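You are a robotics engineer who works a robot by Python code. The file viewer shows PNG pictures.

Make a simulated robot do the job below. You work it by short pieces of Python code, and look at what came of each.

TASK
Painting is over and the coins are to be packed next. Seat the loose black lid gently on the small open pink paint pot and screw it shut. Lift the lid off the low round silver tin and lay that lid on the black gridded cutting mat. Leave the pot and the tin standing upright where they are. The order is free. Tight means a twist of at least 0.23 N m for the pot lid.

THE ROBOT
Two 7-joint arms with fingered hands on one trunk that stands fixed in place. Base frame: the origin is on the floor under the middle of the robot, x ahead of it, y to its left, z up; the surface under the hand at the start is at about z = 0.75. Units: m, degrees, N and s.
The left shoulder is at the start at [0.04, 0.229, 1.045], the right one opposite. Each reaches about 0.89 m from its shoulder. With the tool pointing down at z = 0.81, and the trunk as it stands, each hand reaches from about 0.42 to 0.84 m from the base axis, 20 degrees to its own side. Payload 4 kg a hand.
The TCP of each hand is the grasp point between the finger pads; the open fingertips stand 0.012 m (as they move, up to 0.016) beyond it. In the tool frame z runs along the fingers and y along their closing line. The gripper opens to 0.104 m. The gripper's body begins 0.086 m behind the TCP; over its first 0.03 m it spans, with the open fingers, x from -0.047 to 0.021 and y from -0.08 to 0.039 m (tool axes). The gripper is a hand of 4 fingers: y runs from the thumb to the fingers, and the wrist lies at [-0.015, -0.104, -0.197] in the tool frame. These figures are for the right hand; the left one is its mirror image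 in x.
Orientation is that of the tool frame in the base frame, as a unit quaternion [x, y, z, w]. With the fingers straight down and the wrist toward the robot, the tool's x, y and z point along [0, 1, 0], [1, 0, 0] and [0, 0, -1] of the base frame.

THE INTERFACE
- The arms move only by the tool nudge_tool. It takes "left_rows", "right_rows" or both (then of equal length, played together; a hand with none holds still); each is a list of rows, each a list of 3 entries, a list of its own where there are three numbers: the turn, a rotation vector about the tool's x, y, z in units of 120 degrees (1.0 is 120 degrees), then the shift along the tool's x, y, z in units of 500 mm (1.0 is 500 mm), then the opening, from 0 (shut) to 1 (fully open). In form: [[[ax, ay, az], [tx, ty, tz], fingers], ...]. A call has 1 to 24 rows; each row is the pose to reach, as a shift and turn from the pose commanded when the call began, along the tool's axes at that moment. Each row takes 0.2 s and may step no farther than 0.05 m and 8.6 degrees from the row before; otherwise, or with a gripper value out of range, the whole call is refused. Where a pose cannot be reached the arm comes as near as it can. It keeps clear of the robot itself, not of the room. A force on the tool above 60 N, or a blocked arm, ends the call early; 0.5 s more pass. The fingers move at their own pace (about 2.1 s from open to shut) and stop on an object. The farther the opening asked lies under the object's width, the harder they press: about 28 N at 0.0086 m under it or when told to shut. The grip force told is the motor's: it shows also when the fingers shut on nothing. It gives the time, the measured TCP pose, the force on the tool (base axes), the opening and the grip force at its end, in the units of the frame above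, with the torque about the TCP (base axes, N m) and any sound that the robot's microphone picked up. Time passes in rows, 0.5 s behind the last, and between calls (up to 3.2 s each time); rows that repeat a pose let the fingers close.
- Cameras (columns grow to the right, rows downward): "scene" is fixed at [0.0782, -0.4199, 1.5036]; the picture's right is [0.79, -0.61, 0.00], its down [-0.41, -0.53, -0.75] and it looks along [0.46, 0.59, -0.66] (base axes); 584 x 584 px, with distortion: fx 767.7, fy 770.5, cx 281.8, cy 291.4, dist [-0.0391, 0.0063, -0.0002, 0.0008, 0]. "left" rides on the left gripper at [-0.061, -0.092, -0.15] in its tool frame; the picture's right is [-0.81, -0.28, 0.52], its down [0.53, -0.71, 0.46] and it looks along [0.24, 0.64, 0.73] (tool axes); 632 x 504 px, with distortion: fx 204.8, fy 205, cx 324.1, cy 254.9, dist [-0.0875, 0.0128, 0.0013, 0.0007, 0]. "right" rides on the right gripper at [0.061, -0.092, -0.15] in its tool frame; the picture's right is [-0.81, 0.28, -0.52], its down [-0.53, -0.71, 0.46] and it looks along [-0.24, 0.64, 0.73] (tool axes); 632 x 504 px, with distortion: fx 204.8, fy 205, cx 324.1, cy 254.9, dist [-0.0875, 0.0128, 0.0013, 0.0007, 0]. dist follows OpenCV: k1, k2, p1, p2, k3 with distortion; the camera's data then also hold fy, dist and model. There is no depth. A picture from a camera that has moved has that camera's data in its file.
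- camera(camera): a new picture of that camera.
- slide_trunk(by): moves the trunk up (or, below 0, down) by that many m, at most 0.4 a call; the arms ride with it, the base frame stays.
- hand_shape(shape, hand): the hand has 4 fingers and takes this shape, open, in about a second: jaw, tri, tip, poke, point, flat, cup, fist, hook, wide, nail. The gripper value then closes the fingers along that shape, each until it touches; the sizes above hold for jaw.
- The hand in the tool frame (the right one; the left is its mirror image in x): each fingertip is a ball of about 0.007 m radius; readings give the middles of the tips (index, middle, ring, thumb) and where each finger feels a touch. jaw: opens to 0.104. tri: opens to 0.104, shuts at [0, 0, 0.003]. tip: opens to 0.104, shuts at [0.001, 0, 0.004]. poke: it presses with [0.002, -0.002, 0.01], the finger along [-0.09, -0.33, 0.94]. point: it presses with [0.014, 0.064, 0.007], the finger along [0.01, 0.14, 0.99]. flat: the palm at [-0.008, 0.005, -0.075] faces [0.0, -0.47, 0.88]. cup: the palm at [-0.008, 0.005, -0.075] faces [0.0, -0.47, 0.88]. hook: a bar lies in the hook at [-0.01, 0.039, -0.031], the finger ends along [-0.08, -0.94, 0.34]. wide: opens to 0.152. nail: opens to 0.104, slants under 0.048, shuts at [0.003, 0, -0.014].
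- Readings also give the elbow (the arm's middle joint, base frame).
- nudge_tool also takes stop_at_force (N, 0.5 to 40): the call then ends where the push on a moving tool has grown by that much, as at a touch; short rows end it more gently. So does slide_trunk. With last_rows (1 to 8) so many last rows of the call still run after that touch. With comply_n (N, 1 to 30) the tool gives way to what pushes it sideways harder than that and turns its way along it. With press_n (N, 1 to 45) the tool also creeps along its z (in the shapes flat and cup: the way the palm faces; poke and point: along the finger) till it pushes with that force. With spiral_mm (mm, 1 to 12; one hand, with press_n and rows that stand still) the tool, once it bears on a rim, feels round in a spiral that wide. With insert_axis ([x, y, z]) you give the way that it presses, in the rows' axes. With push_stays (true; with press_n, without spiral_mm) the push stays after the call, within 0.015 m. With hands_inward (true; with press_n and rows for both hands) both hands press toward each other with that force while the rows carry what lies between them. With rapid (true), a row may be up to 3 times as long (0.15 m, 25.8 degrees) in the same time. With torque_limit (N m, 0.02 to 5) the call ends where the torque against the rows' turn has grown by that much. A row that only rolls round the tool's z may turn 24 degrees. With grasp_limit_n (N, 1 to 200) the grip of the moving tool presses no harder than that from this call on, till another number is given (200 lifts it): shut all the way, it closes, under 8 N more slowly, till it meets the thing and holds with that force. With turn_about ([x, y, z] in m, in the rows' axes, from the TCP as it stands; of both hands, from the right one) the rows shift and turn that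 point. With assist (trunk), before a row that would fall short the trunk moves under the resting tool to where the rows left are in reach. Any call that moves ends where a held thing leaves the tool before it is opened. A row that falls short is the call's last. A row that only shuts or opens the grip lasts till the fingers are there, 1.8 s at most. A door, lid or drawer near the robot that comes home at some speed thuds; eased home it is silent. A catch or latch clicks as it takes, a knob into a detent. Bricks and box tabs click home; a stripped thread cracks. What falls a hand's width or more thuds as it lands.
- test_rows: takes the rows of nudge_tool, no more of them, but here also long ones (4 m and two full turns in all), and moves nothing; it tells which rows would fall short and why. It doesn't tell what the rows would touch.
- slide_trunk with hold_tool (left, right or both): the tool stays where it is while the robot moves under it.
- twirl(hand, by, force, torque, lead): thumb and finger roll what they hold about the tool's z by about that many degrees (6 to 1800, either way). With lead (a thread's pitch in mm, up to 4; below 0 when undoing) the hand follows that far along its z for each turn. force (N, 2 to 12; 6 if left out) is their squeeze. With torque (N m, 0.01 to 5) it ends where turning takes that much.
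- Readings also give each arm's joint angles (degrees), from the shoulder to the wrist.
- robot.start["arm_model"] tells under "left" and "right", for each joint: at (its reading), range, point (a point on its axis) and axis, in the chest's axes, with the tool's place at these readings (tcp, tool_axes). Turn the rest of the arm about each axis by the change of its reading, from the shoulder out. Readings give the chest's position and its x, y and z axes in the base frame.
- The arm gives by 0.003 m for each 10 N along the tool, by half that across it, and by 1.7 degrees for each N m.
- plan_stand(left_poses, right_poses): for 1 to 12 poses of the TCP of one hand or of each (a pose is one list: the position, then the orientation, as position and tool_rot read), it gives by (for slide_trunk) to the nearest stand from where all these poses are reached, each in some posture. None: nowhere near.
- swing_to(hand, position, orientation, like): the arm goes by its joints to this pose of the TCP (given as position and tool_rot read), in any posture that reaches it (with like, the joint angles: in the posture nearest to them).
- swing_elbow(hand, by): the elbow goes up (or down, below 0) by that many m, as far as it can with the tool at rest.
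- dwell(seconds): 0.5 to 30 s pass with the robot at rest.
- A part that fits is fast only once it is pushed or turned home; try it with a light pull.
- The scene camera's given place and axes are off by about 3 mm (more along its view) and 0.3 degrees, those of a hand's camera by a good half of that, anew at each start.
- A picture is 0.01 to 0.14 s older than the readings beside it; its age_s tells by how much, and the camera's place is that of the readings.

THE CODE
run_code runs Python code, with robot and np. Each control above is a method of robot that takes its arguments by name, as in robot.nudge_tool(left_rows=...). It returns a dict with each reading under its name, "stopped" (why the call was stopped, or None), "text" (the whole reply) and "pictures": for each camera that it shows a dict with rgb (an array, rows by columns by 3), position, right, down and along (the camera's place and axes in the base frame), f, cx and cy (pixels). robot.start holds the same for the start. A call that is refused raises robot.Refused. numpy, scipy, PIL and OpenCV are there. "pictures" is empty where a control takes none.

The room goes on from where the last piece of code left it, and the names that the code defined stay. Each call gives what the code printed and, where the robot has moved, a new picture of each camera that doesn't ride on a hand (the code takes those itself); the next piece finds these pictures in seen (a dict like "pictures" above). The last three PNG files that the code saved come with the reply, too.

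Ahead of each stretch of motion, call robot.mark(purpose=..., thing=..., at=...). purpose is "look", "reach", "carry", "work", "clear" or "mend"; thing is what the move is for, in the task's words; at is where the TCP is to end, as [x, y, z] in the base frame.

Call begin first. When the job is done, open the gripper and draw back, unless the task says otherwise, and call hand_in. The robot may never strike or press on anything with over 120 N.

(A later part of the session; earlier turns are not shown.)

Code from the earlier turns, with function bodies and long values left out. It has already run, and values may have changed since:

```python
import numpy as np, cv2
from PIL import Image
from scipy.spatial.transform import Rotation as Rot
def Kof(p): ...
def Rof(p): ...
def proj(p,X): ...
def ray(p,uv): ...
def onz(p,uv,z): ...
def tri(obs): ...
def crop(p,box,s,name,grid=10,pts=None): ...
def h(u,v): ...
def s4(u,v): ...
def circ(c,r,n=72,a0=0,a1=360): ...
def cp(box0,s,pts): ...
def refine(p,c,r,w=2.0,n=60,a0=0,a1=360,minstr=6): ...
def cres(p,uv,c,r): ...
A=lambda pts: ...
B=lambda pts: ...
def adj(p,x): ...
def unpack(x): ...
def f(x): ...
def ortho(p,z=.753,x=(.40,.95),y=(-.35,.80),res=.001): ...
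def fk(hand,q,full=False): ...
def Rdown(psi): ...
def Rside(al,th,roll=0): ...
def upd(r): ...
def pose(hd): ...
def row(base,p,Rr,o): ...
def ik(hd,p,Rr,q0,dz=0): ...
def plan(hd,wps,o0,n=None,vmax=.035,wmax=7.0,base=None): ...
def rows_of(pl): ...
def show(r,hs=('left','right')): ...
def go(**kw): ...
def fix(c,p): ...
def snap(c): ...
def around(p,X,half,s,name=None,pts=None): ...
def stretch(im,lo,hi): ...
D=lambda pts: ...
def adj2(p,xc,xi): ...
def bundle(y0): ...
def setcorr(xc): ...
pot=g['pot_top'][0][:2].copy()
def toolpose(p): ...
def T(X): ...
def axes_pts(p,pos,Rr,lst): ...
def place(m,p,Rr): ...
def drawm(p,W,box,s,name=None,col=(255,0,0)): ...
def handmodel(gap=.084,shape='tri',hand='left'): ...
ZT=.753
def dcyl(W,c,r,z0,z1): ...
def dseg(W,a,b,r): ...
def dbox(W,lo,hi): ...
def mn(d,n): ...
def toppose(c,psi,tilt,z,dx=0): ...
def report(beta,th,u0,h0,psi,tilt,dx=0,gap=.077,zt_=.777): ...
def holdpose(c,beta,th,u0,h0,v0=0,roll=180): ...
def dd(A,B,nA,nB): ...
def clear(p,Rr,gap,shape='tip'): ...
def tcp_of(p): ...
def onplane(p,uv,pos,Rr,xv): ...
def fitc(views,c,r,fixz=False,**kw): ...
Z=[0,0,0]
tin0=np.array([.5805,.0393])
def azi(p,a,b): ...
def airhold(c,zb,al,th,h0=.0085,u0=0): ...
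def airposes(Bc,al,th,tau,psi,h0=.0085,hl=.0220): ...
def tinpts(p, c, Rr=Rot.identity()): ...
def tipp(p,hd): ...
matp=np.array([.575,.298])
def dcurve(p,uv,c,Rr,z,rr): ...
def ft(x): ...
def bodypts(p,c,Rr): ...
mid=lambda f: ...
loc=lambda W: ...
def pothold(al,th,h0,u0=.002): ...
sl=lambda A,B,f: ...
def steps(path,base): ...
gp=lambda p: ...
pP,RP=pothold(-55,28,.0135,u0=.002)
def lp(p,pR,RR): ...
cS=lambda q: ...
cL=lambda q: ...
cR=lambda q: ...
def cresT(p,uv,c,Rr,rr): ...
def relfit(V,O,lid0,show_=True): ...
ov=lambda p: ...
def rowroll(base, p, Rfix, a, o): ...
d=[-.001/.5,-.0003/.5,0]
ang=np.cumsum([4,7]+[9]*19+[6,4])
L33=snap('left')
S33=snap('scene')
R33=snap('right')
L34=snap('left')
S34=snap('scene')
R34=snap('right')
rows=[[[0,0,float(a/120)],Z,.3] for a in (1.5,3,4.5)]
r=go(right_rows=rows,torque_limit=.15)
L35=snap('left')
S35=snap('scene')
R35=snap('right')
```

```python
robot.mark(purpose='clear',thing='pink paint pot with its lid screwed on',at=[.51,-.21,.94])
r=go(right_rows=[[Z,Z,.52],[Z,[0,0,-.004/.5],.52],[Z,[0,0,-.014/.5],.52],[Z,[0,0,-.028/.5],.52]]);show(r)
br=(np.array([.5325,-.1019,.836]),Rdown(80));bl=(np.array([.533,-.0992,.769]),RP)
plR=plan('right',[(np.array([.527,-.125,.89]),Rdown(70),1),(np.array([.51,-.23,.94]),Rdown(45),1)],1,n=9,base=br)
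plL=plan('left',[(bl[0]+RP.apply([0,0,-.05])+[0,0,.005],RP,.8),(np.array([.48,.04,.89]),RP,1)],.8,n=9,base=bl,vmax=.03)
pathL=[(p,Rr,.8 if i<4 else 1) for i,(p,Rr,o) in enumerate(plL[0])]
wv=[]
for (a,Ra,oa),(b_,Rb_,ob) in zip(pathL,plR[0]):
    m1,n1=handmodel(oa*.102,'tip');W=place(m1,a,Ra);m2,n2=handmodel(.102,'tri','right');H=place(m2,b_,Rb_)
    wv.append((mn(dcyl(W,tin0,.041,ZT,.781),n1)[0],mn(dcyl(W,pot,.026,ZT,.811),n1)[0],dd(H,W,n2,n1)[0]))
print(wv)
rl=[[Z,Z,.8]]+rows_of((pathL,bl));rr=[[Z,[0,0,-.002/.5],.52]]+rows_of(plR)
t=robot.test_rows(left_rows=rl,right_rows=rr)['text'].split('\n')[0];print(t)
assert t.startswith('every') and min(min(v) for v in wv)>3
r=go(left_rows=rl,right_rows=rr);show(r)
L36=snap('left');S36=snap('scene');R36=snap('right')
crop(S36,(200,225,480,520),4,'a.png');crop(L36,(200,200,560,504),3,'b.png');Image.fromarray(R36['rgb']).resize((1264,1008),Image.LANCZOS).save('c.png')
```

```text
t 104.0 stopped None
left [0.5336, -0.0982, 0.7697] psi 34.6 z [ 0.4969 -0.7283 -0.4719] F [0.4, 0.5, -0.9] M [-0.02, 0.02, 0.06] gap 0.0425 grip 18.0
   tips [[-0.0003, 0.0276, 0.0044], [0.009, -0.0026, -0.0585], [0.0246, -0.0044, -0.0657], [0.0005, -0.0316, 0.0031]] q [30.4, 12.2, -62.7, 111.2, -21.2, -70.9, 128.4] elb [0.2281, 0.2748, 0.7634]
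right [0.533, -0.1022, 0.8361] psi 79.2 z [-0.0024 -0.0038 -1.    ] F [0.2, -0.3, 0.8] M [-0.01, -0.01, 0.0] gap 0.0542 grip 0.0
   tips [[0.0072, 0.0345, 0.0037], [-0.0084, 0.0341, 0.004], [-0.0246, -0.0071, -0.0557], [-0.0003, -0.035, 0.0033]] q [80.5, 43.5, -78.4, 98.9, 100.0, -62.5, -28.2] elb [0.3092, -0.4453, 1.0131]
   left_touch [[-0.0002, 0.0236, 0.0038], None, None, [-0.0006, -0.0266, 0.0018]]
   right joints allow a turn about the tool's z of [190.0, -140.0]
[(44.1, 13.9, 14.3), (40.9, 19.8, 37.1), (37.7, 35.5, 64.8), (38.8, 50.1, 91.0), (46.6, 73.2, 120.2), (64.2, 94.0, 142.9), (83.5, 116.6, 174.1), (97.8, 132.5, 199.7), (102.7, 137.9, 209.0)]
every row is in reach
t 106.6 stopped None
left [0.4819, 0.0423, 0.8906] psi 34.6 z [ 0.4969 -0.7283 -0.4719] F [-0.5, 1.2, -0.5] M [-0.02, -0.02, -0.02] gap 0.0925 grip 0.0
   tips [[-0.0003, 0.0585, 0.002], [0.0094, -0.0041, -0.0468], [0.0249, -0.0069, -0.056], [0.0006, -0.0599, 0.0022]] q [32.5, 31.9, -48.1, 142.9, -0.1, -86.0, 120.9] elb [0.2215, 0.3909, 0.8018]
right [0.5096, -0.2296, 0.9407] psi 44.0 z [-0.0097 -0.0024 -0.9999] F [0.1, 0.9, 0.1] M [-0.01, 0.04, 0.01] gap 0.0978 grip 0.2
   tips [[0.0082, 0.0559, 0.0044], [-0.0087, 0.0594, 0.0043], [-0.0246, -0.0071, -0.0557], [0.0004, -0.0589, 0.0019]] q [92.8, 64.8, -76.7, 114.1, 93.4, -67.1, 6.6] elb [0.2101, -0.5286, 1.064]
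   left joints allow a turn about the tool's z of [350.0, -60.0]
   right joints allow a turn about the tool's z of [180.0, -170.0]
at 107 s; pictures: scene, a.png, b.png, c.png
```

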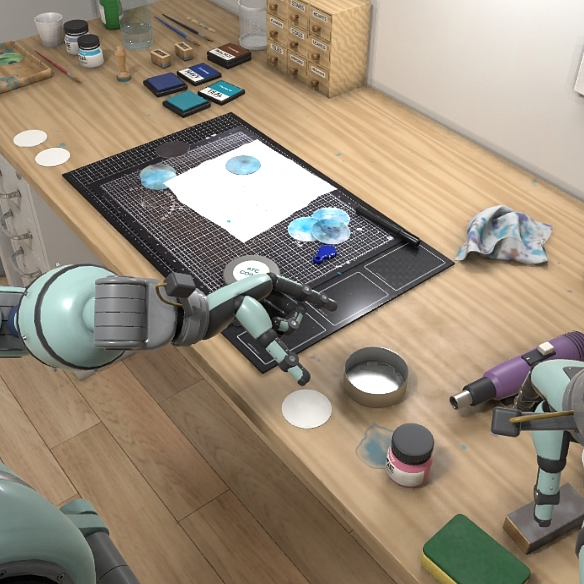

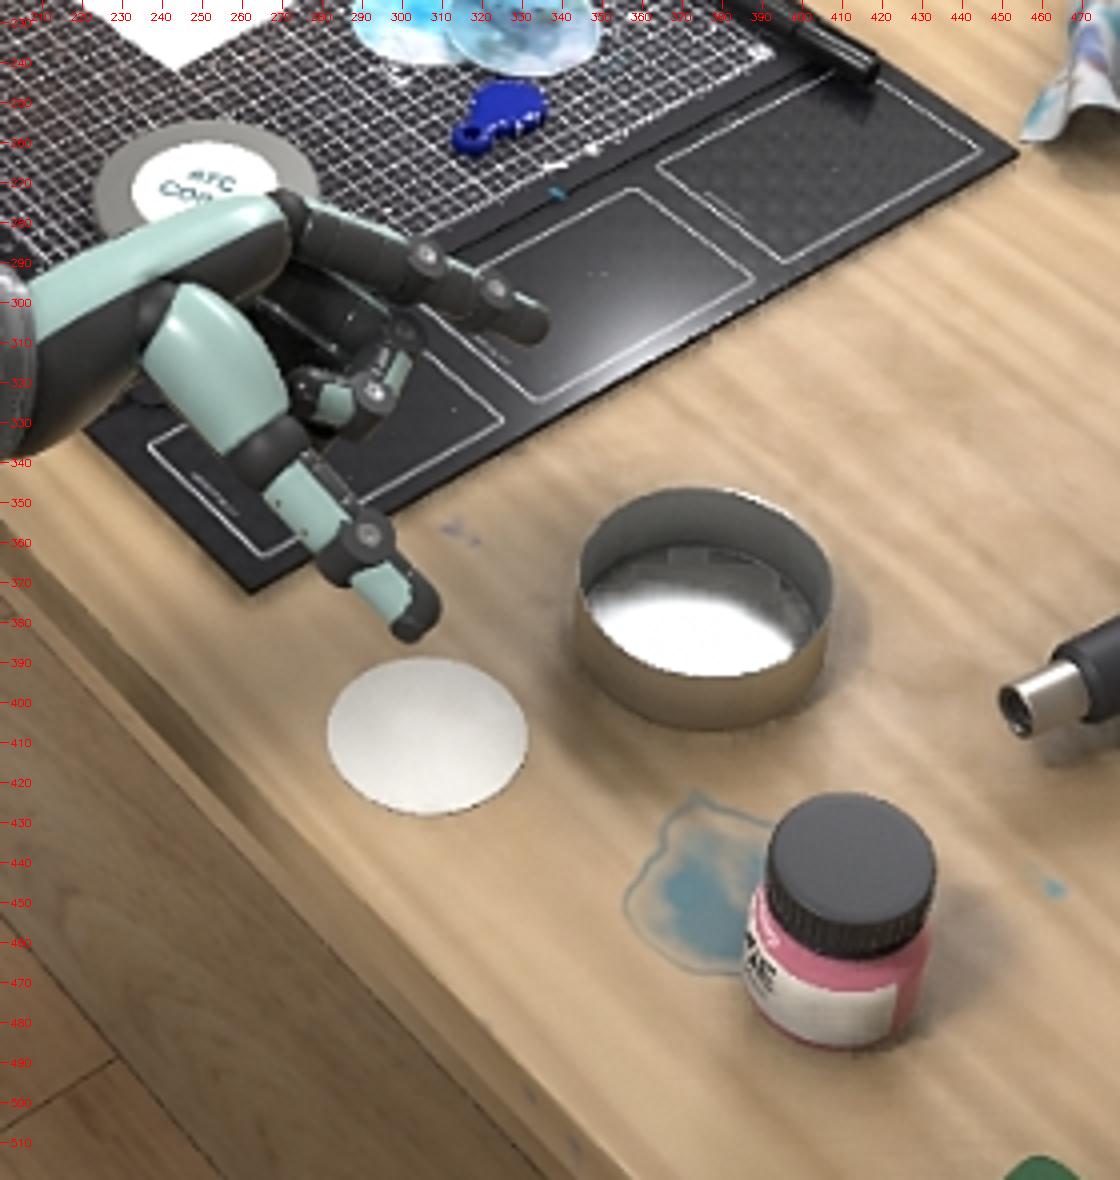

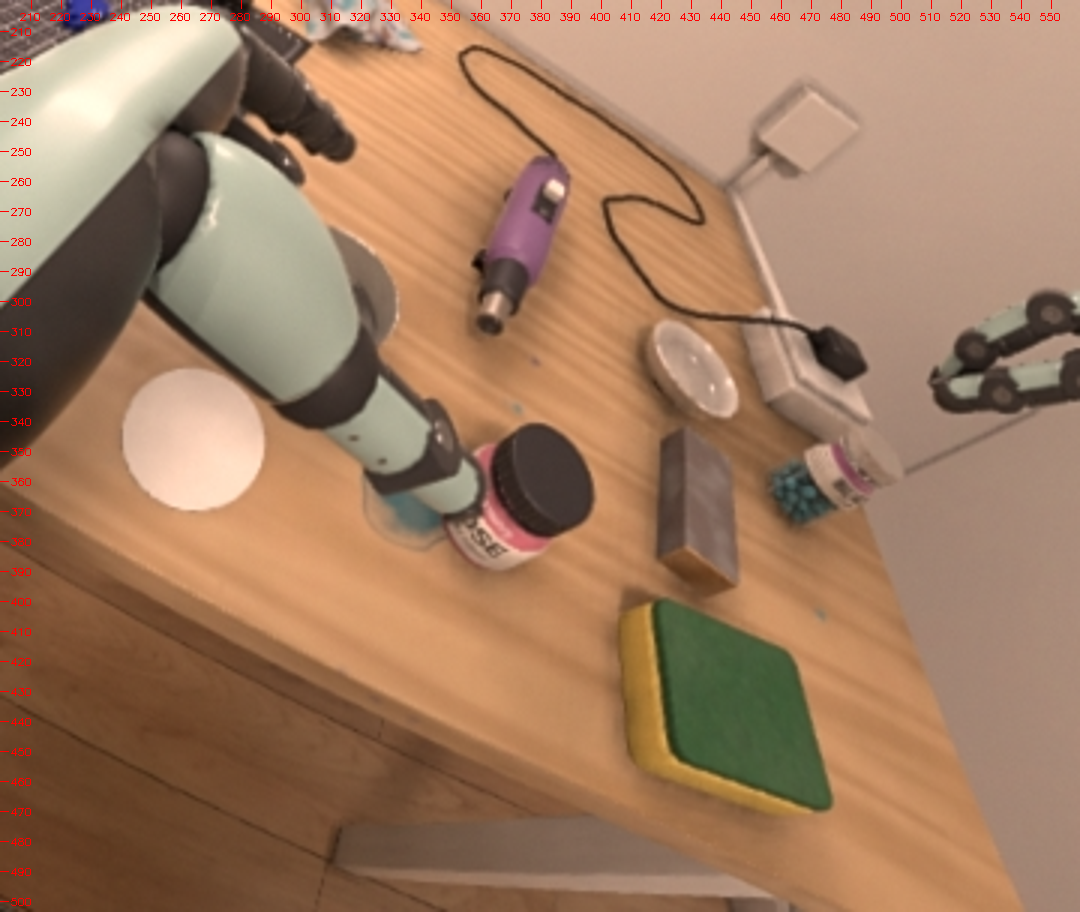

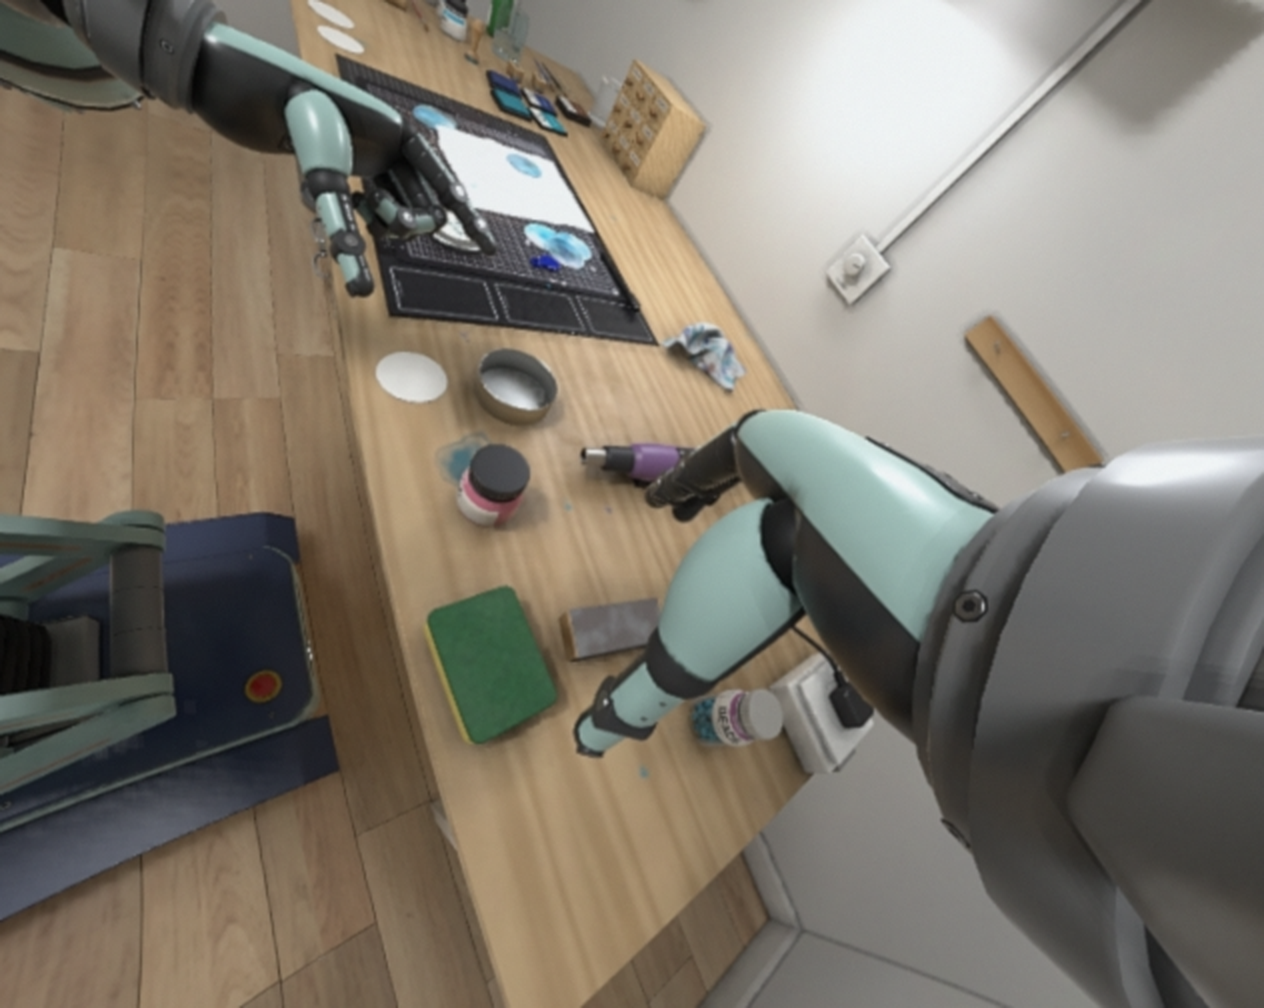

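```python
S37=snap('scene');L37=snap('left');R37=snap('right')
c0,e=tri([(S37,cp((200,225),4,[(851,858)])[0]),(R37,h(499,469)),(L37,cp((200,200),3,[(548,472)])[0])]);print(c0,e)
x,n_,sd=fitc([(S37,dict(a0=-60,a1=150,n=30)),(R37,dict(a0=-60,a1=150,n=30)),(L37,dict(a0=-130,a1=30,n=30))],c0,.0228,w=2);print(x,n_,sd)
pot1=np.array([x[0],x[1]]);print('pot shift',pot1-pot,np.linalg.norm(pot1-pot))
xt,n_,sd=fitc([(S37,{})],np.r_[tin0,.7805],.0405,fixz=True,w=2);print('tin',xt,xt[:2]-tin0)
pp_=lambda p:[(proj(p,circ(np.r_[pot1,z],rr)),(0,255,0)) for z,rr in((x[3],.0228),(ZT,.025))]+[(proj(p,circ(np.r_[pot,ZT],.025)),(255,0,0))]
crop(S37,(370,405,465,505),9,'a.png',pts=pp_(S37));around(R37,np.r_[pot1,.78],40,10,'c.png',pts=pp_(R37));
```

```text
[ 0.5206 -0.0834  0.8078] [array([-1.53,  0.3 ]), array([ 1.43, -0.08]), array([0.21, 0.68])]
[ 0.5206 -0.0841  0.0225  0.8109] [21, 30, 29] 0.43
pot shift [-0.0145  0.0198] 0.024530213312395348
tin [0.5812 0.0368 0.0405 0.7805] [ 0.0007 -0.0025]
at 110 s; pictures: a.png, c.png
```

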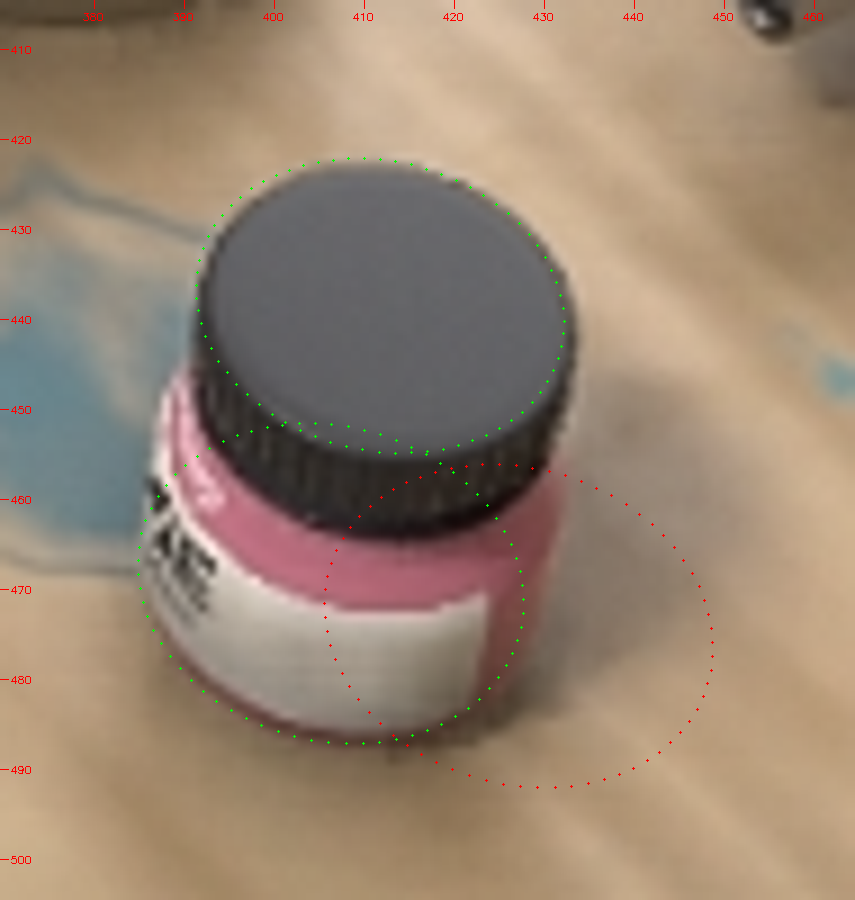

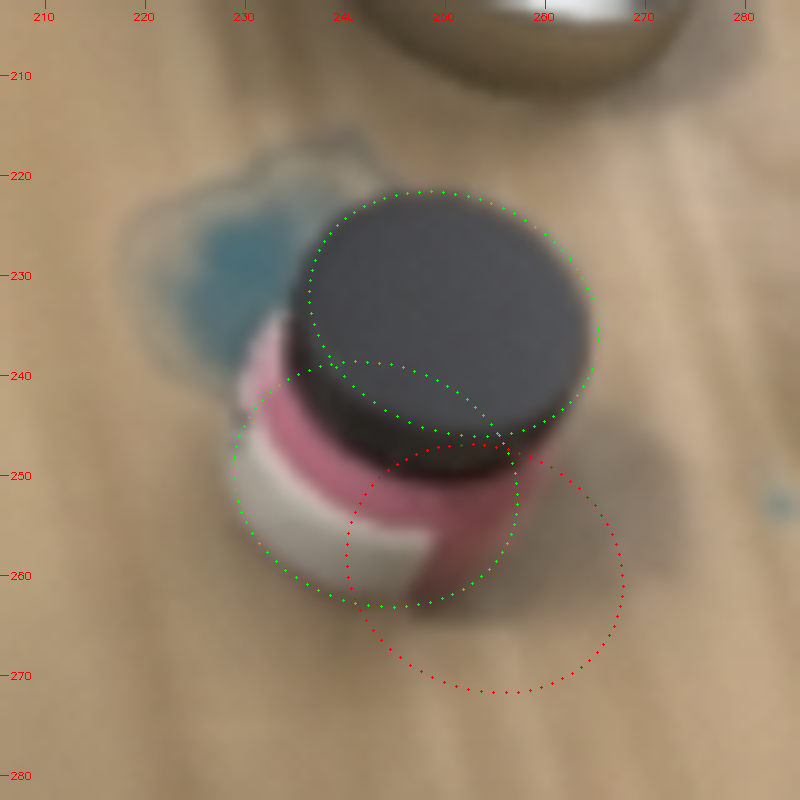

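```python
print(pot,pot1,tin0,matp)
print(pose('left'),pose('right'))
s=snap('scene')
from PIL import Image
Image.fromarray(s['rgb']).resize((1168,1168),Image.LANCZOS).save('s.png')
r_=snap('right'); Image.fromarray(r_['rgb']).resize((1264,1008),Image.LANCZOS).save('r.png')
l_=snap('left'); Image.fromarray(l_['rgb']).resize((1264,1008),Image.LANCZOS).save('l.png')
```

```text
[ 0.5351 -0.1039] [ 0.5206 -0.0841] [0.5805 0.0393] [0.575 0.298]
(array([0.4819, 0.0423, 0.8906]), Rotation.from_matrix(array([[-0.2736,  0.8235,  0.4969],
                            [ 0.3846,  0.5672, -0.7283],
                            [-0.8816, -0.0082, -0.4719]]))) (array([ 0.5096, -0.2296,  0.9407]), Rotation.from_matrix(array([[-0.694 ,  0.7199, -0.0097],
                            [ 0.72  ,  0.694 , -0.0024],
                            [ 0.005 , -0.0087, -0.9999]])))
at 114 s; pictures: s.png, r.png, l.png
```

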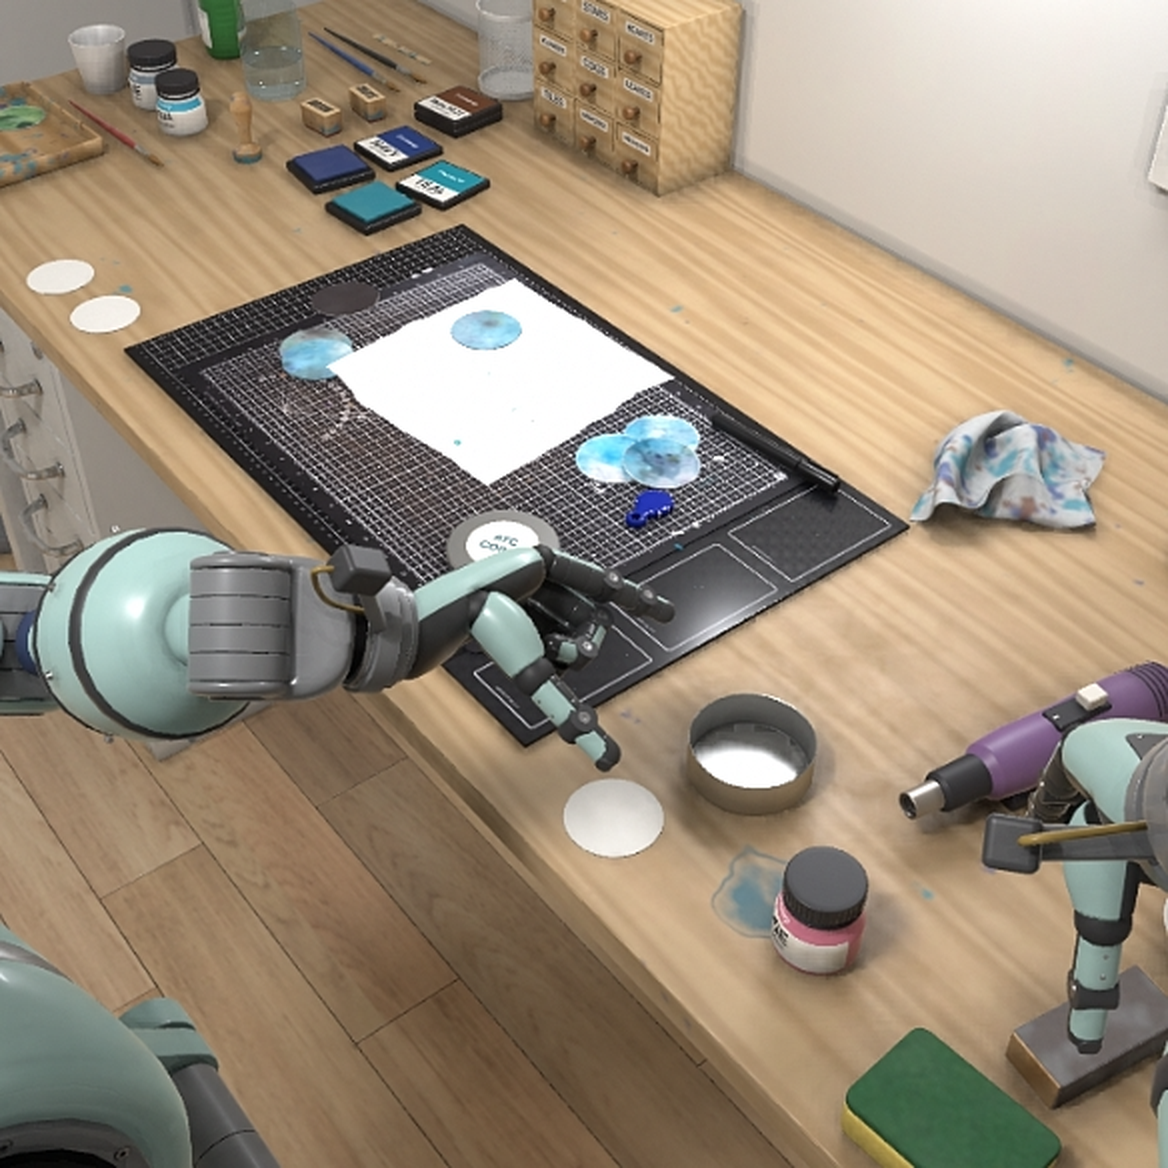

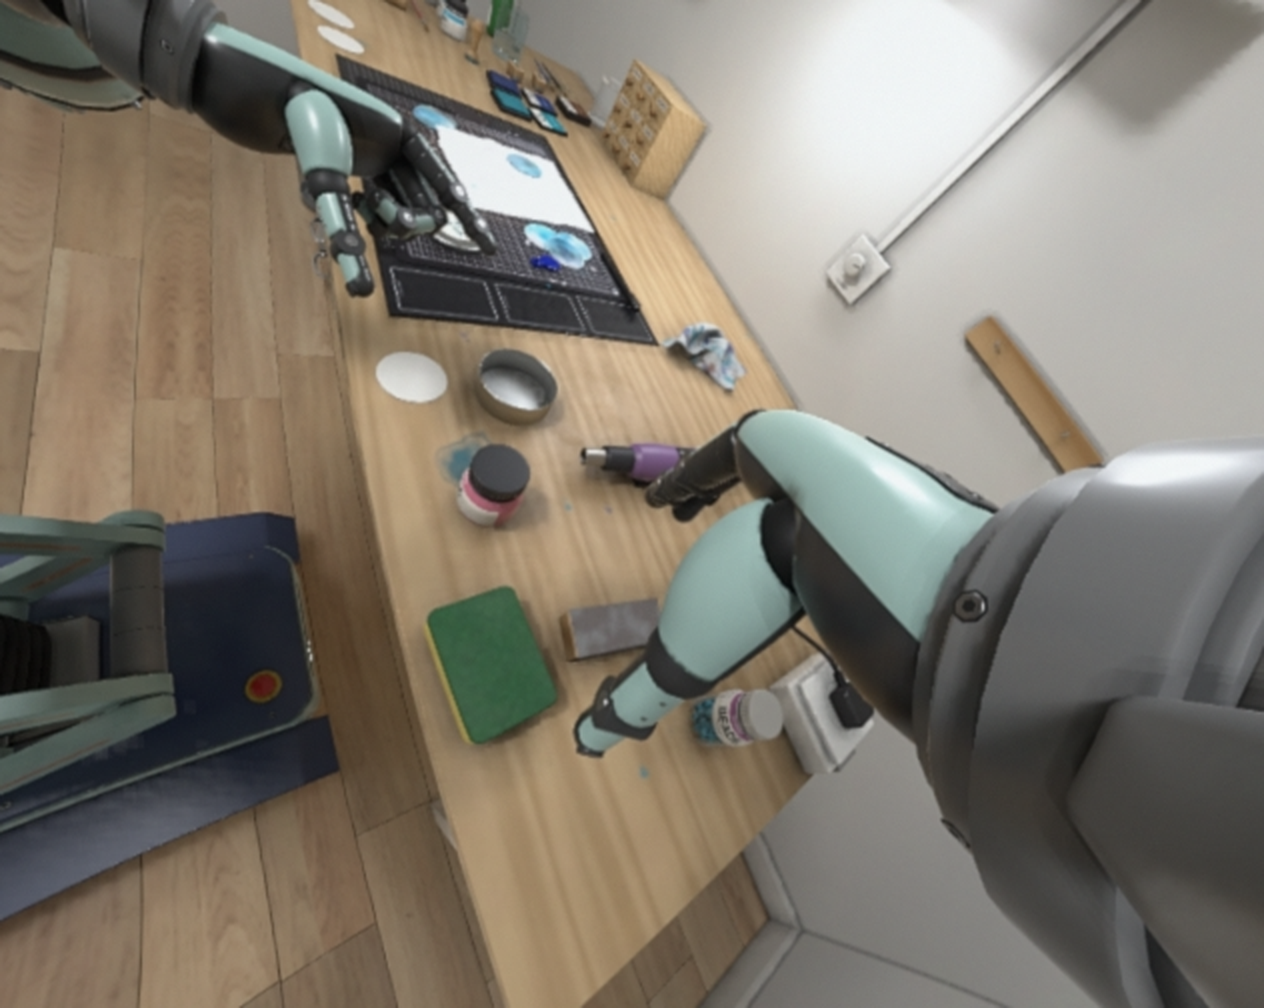

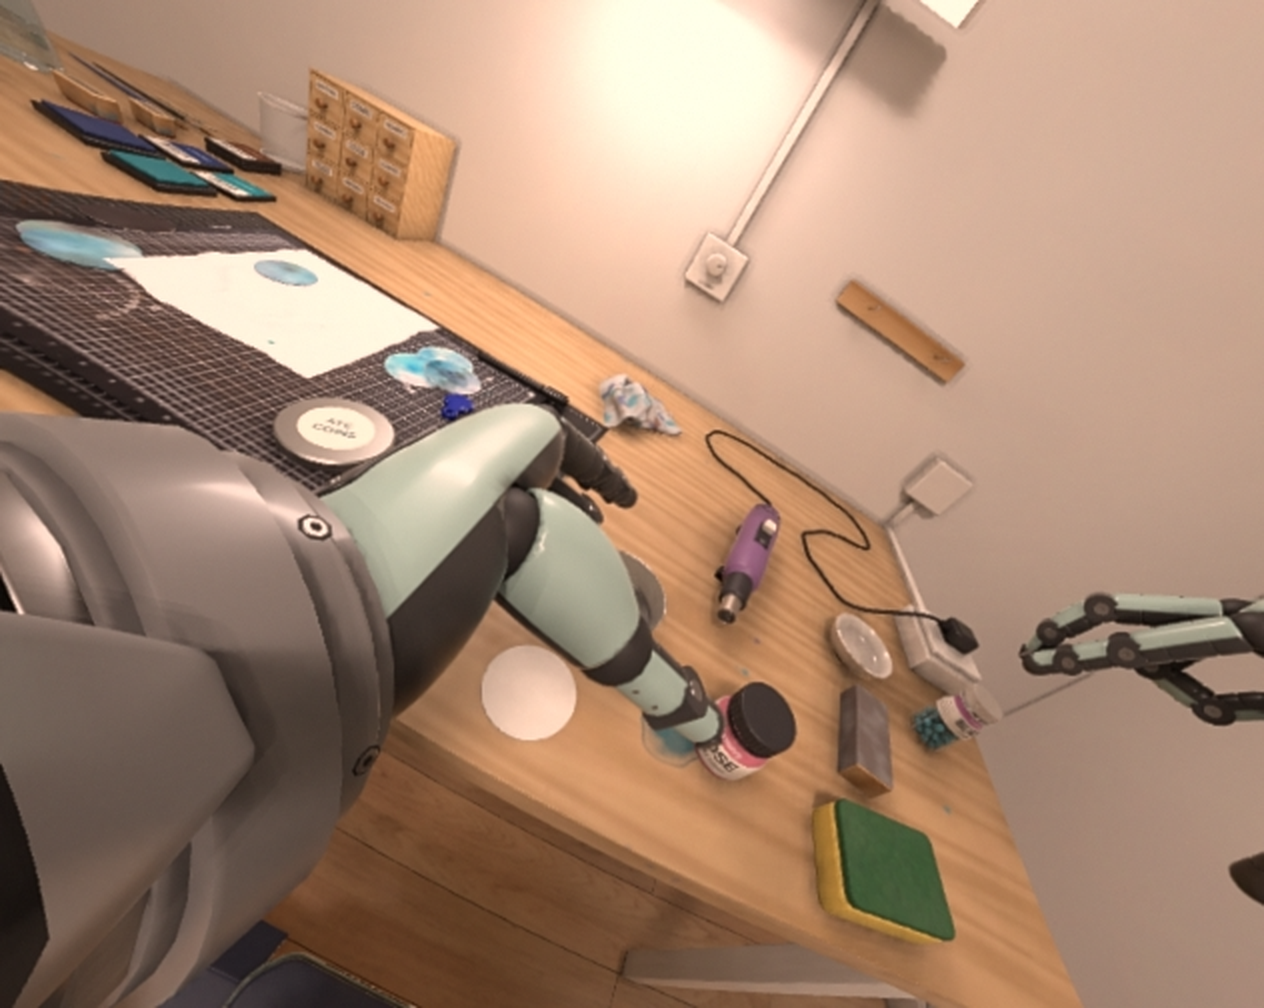

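```python
c0=np.r_[pot1,.8105]
for nm,p in (('s',s),('r',r_),('l',l_)):
    around(p,c0,35,10,nm+'.png',pts=[(proj(p,circ(c0,.023)),(0,255,0)),(proj(p,circ(np.r_[pot,.8105],.023)),(255,0,0))])
try:
    print(fitc([(s,{}),(r_,{}),(l_,{})],c0,.023))
except Exception as e: print(e)
ML,nL=handmodel(.104,'tip','left'); MR,nR=handmodel(.07,'tri','right')
L=place(ML,*pose('left'))
for psi in (20,30,44):
    for z in (.86,.8085):
        W=place(MR,np.r_[pot1,z],Rdown(psi))
        print(psi,z,dd(W,L,nR,nL),mn(dcyl(W,np.array([.5812,.0368]),.04,.753,.785),nR))
pl=plan('right',[(np.r_[pot1+[-.001,-.012],.872],Rdown(44),.72),(np.r_[pot1,.838],Rdown(44),.68)],1.0)
print(len(pl[0])); print(robot.test_rows(right_rows=rows_of(pl))['text'])
```

```text
(array([ 0.5211, -0.0843,  0.0232,  0.81  ]), [57, 58, 58], np.float64(0.61))
20 0.86 (96.7, 'th1', 'th0') (87.4, 'ix0')
20 0.8085 (77.1, 'cam', 'th0') (58.1, 'ix0')
30 0.86 (103.7, 'th1', 'th0') (84.7, 'ix0')
30 0.8085 (91.3, 'cam', 'th0') (54.2, 'ix0')
44 0.86 (100.8, 'ix1', 'ix0') (82.6, 'ix0')
44 0.8085 (96.1, 'p0', 'th0') (51.0, 'ix0')
8
every row is in reach
right fingertips at the last pose, as now bent (base frame): [[0.554, -0.038, 0.834], [0.568, -0.049, 0.834], [0.532, -0.107, 0.893], [0.478, -0.125, 0.835]]
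at 116 s; pictures: scene, s.png, r.png, l.png
```

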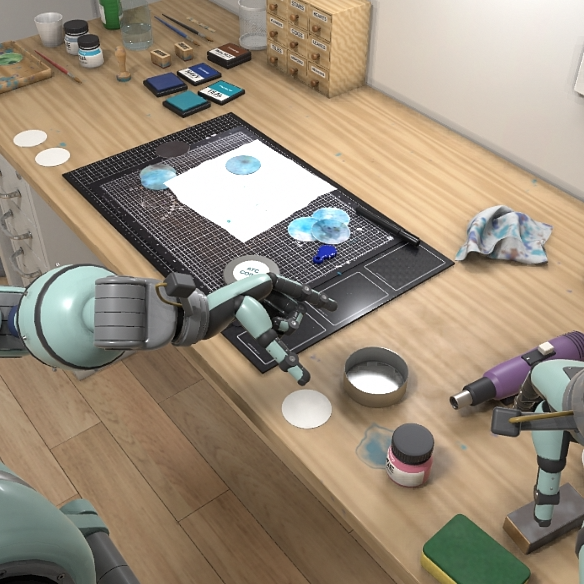

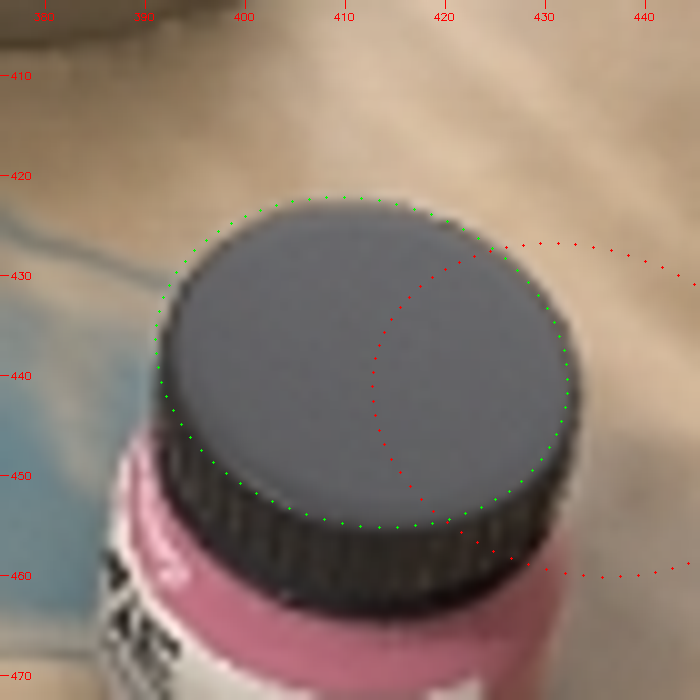

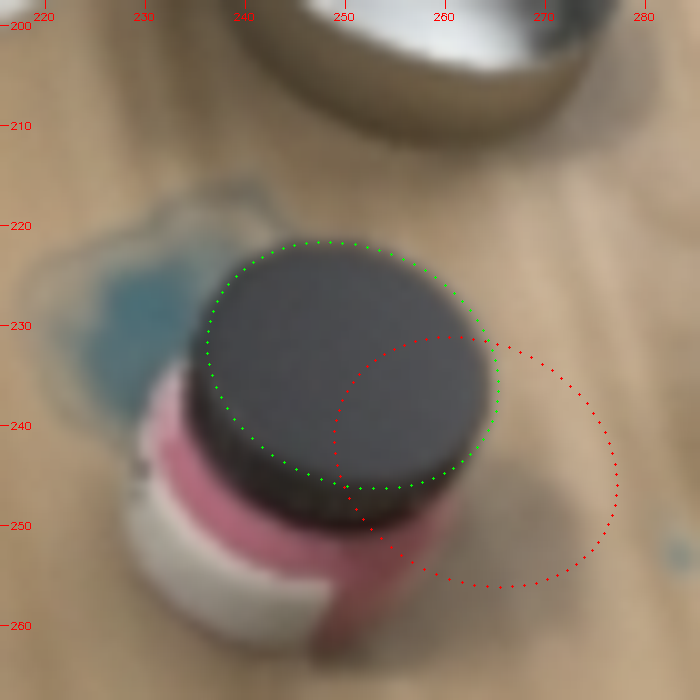

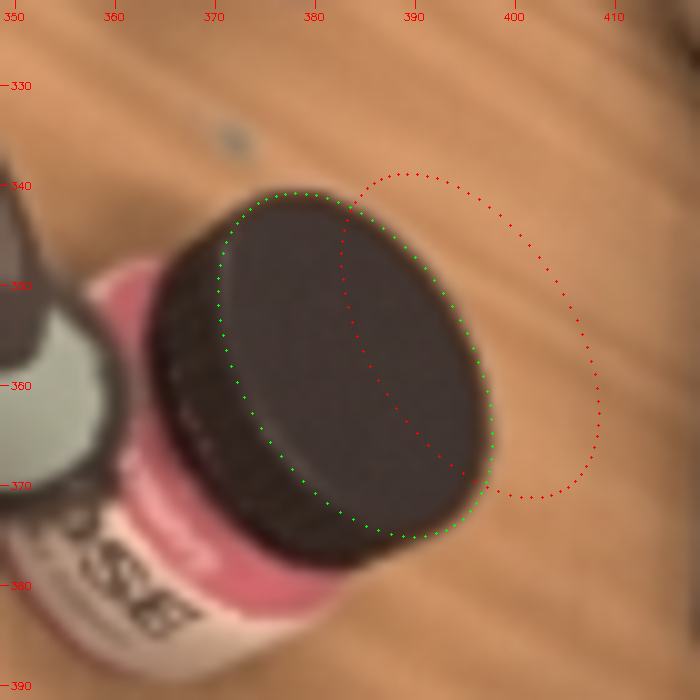

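```python
pot1=np.array([.521,-.0843])
robot.mark(purpose='mend',thing='small pink paint pot',at=[.521,-.0843,.8085])
pl=plan('right',[(np.r_[pot1+[-.001,-.012],.872],Rdown(36),.72),(np.r_[pot1,.838],Rdown(34),.68),(np.r_[pot1,.8085],Rdown(34),.68)],1.0,n=11)
for p,R_,o in pl[0]: print(p.round(4),round(o,3))
# keep the opening steps either nil or large enough
path=[(p,R_,(o if o>.72 else .68)) for p,R_,o in pl[0]]
r=go(right_rows=rows_of((path,pl[1])))
show(r,['right'])
r_=snap('right'); s=snap('scene')
around(r_,c0,70,6,'r.png'); around(s,c0,60,7,'s.png')
```

```text
[ 0.5104 -0.2196  0.94  ] 0.986
[ 0.5121 -0.1967  0.9365] 0.951
[ 0.5142 -0.1702  0.9288] 0.907
[ 0.516  -0.1471  0.9181] 0.862
[ 0.5175 -0.1274  0.905 ] 0.817
[ 0.5188 -0.1111  0.8904] 0.772
[ 0.5198 -0.0982  0.8748] 0.728
[ 0.5207 -0.0876  0.8546] 0.698
[ 0.521  -0.0843  0.8305] 0.68
[ 0.521  -0.0843  0.8141] 0.68
[ 0.521  -0.0843  0.8085] 0.68
t 118.8 stopped None
right [0.5203, -0.0853, 0.8071] psi 34.2 z [ 0.0062 -0.001  -1.    ] F [-0.4, 0.1, 0.0] M [-0.01, 0.01, -0.01] gap 0.0696 grip 0.0
   tips [[0.0081, 0.0423, 0.004], [-0.0087, 0.0427, 0.004], [-0.0257, -0.0072, -0.0542], [-0.0001, -0.0429, 0.0027]] q [82.6, 44.3, -88.1, 117.2, 57.3, -61.3, 45.4] elb [0.3063, -0.4485, 1.0168]
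   right joints allow a turn about the tool's z of [140.0, -190.0]
at 119 s; pictures: scene, r.png, s.png
```

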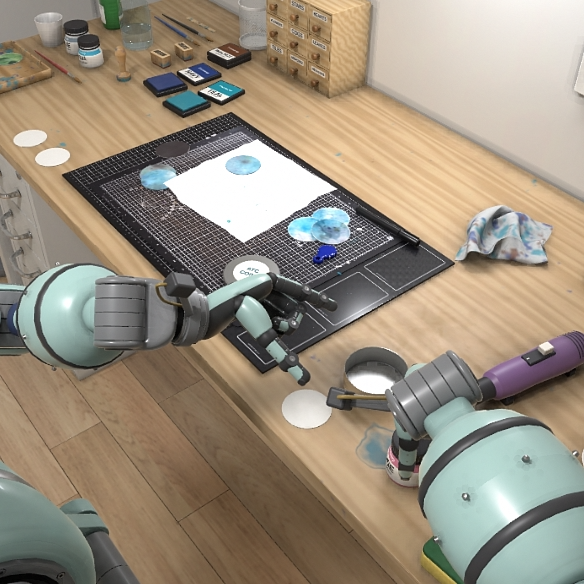

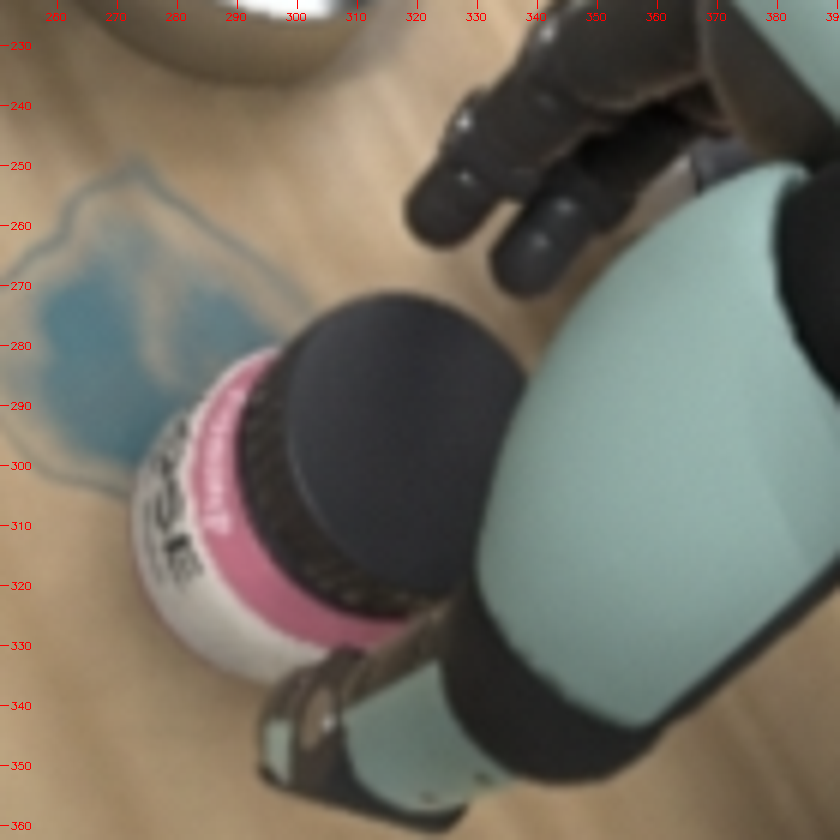

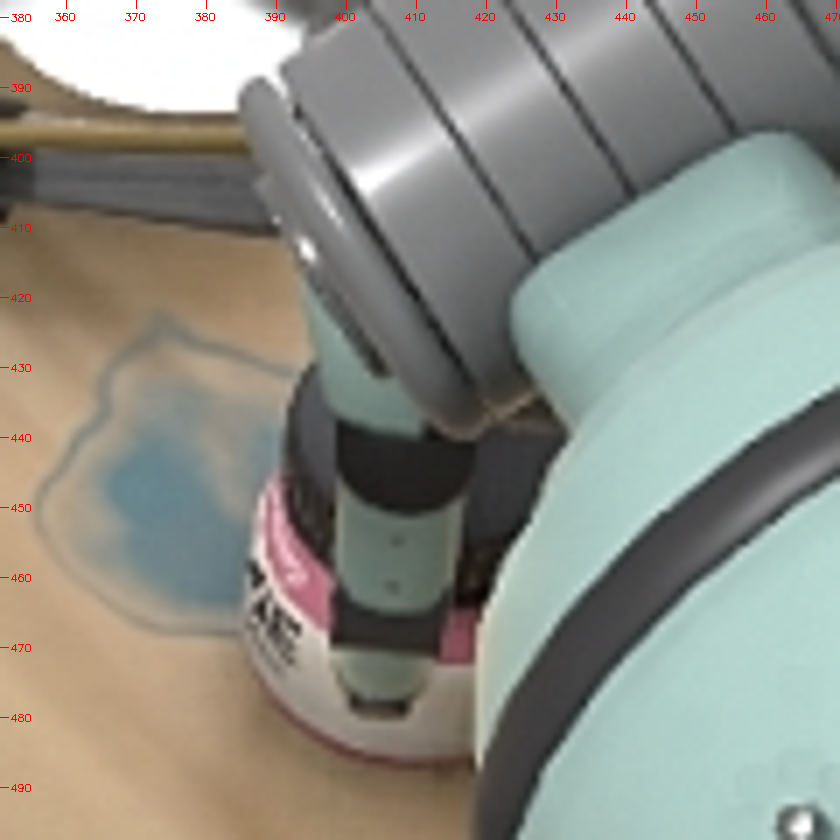

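```python
r=go(right_rows=[[Z,Z,.3]]*2,grasp_limit_n=13)
show(r,['right'])
r_=snap('right')
around(r_,c0,70,6,'r.png')
```

```text
t 123.0 stopped None
right [0.5206, -0.0852, 0.8074] psi 34.2 z [ 0.0089 -0.0002 -1.    ] F [0.7, -0.4, -0.5] M [-0.02, -0.02, -0.02] gap 0.0392 grip 9.2
   tips [[0.0092, 0.0276, 0.0044], [-0.0089, 0.0277, 0.0041], [-0.0254, -0.0064, -0.0633], [0.0001, -0.0271, 0.0025]] q [82.6, 44.3, -88.0, 117.2, 57.3, -61.3, 45.4] elb [0.3063, -0.4485, 1.0168]
   left_mean force [0.21, 0.06, 0.06]
   right_mean force [0.3, -0.06, -0.07]
   right_touch [[0.0067, 0.0233, 0.0028], [-0.0059, 0.0229, 0.0046], None, [0.0005, -0.0213, 0.0022]]
   right joints allow a turn about the tool's z of [140.0, -190.0]
at 123 s; pictures: scene, r.png
```

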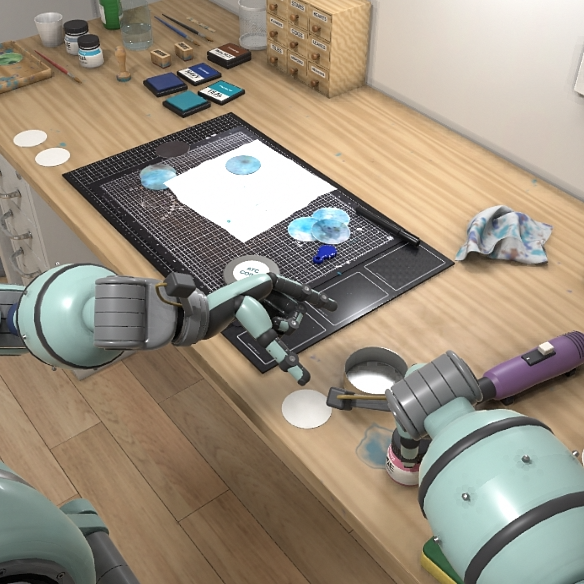

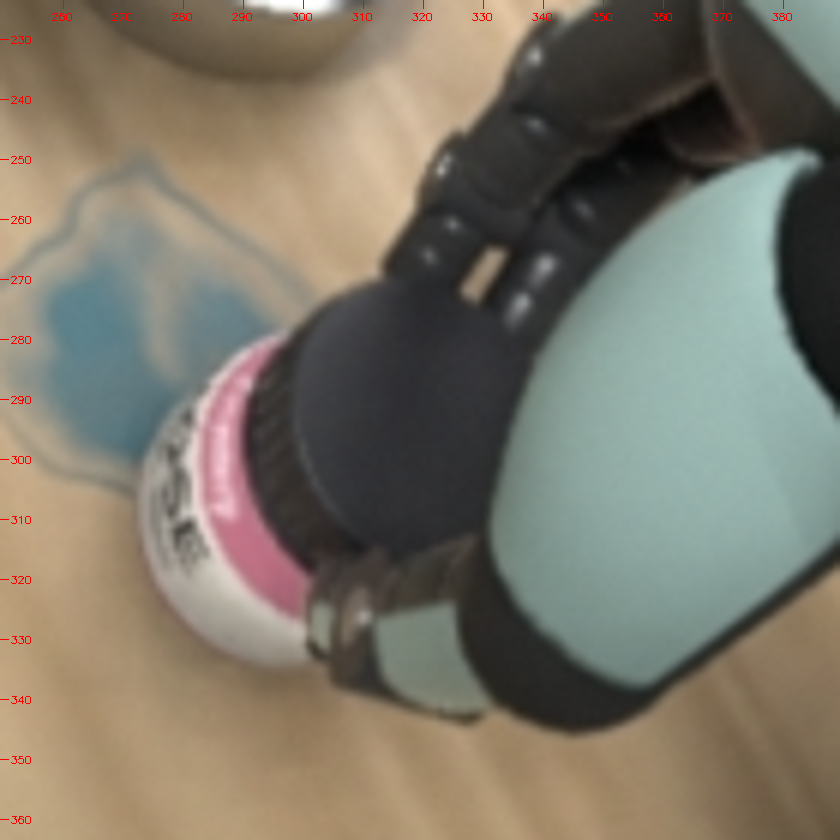

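```python
robot.mark(purpose='mend',thing='small pink paint pot',at=[.5345,-.1045,.8075])
p0,R0=pose('right')
dxy=pot-np.array([.5215,-.0845])
Rt=Rot.from_euler('z',13,degrees=True)*R0
pl=plan('right',[(p0+[0,0,.005],R0,.3),(p0+np.r_[dxy*.5,.007],Rot.from_euler('z',7,degrees=True)*R0,.3),(p0+np.r_[dxy,.005],Rt,.3)],.3,n=6,vmax=.008)
r=go(right_rows=rows_of(pl)); show(r,['right'])
r_=snap('right'); around(r_,np.r_[pot,.8105],70,6,'r.png')
if r['stopped'] is None and r.get('right_touch') and sum(t is not None for t in r['right_touch'])>=3:
    b=pose('right')
    r=go(right_rows=[row(b,b[0]+[0,0,-d],b[1],.3) for d in (.002,.0035,.0045,.0055,.0063,.007)],stop_at_force=2.0); show(r,['right'])
    r_=snap('right'); around(r_,np.r_[pot,.8105],70,6,'r2.png')
```

```text
t 125.1 stopped None
right [0.5348, -0.1035, 0.8123] psi 46.9 z [ 0.0078  0.0034 -1.    ] F [-0.3, -0.6, -1.2] M [0.03, 0.02, -0.02] gap 0.0384 grip 13.3
   tips [[0.0092, 0.0276, 0.0044], [-0.0089, 0.0277, 0.0041], [-0.0254, -0.0042, -0.0652], [0.001, -0.0268, 0.0032]] q [83.2, 47.4, -87.3, 111.6, 71.1, -53.7, 21.4] elb [0.2936, -0.4615, 1.0223]
   right_touch [[0.0064, 0.0229, 0.0037], [-0.0063, 0.0236, 0.0034], None, [0.0007, -0.0219, 0.0026]]
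   right joints allow a turn about the tool's z of [170.0, -180.0]
t 127.8 stopped stopped in row 6 (right hand): the force on the tool changed by as much as was asked; the commanded pose now lies on the row's line, as far along as the tool got
right [0.5347, -0.1041, 0.808] psi 46.9 z [ 0.0078  0.0034 -1.    ] F [-0.5, 0.5, -0.2] M [0.01, -0.04, -0.01] gap 0.0388 grip 12.9
   tips [[0.0092, 0.0276, 0.0044], [-0.0089, 0.0277, 0.0041], [-0.0254, -0.0042, -0.0652], [-0.0007, -0.0274, 0.0031]] q [82.6, 47.3, -87.5, 111.4, 70.5, -53.3, 21.5] elb [0.295, -0.4607, 1.0173]
   right_touch [[0.0066, 0.0234, 0.003], [-0.0075, 0.0228, 0.0024], None, [-0.0008, -0.022, 0.002]]
   right joints allow a turn about the tool's z of [150.0, -180.0]
   stopped in row 6 (right hand) the force on the tool changed by as much as was asked; the commanded pose now lies on the row's line, as far along as the tool got
at 128 s; pictures: scene, r.png, r2.png
```

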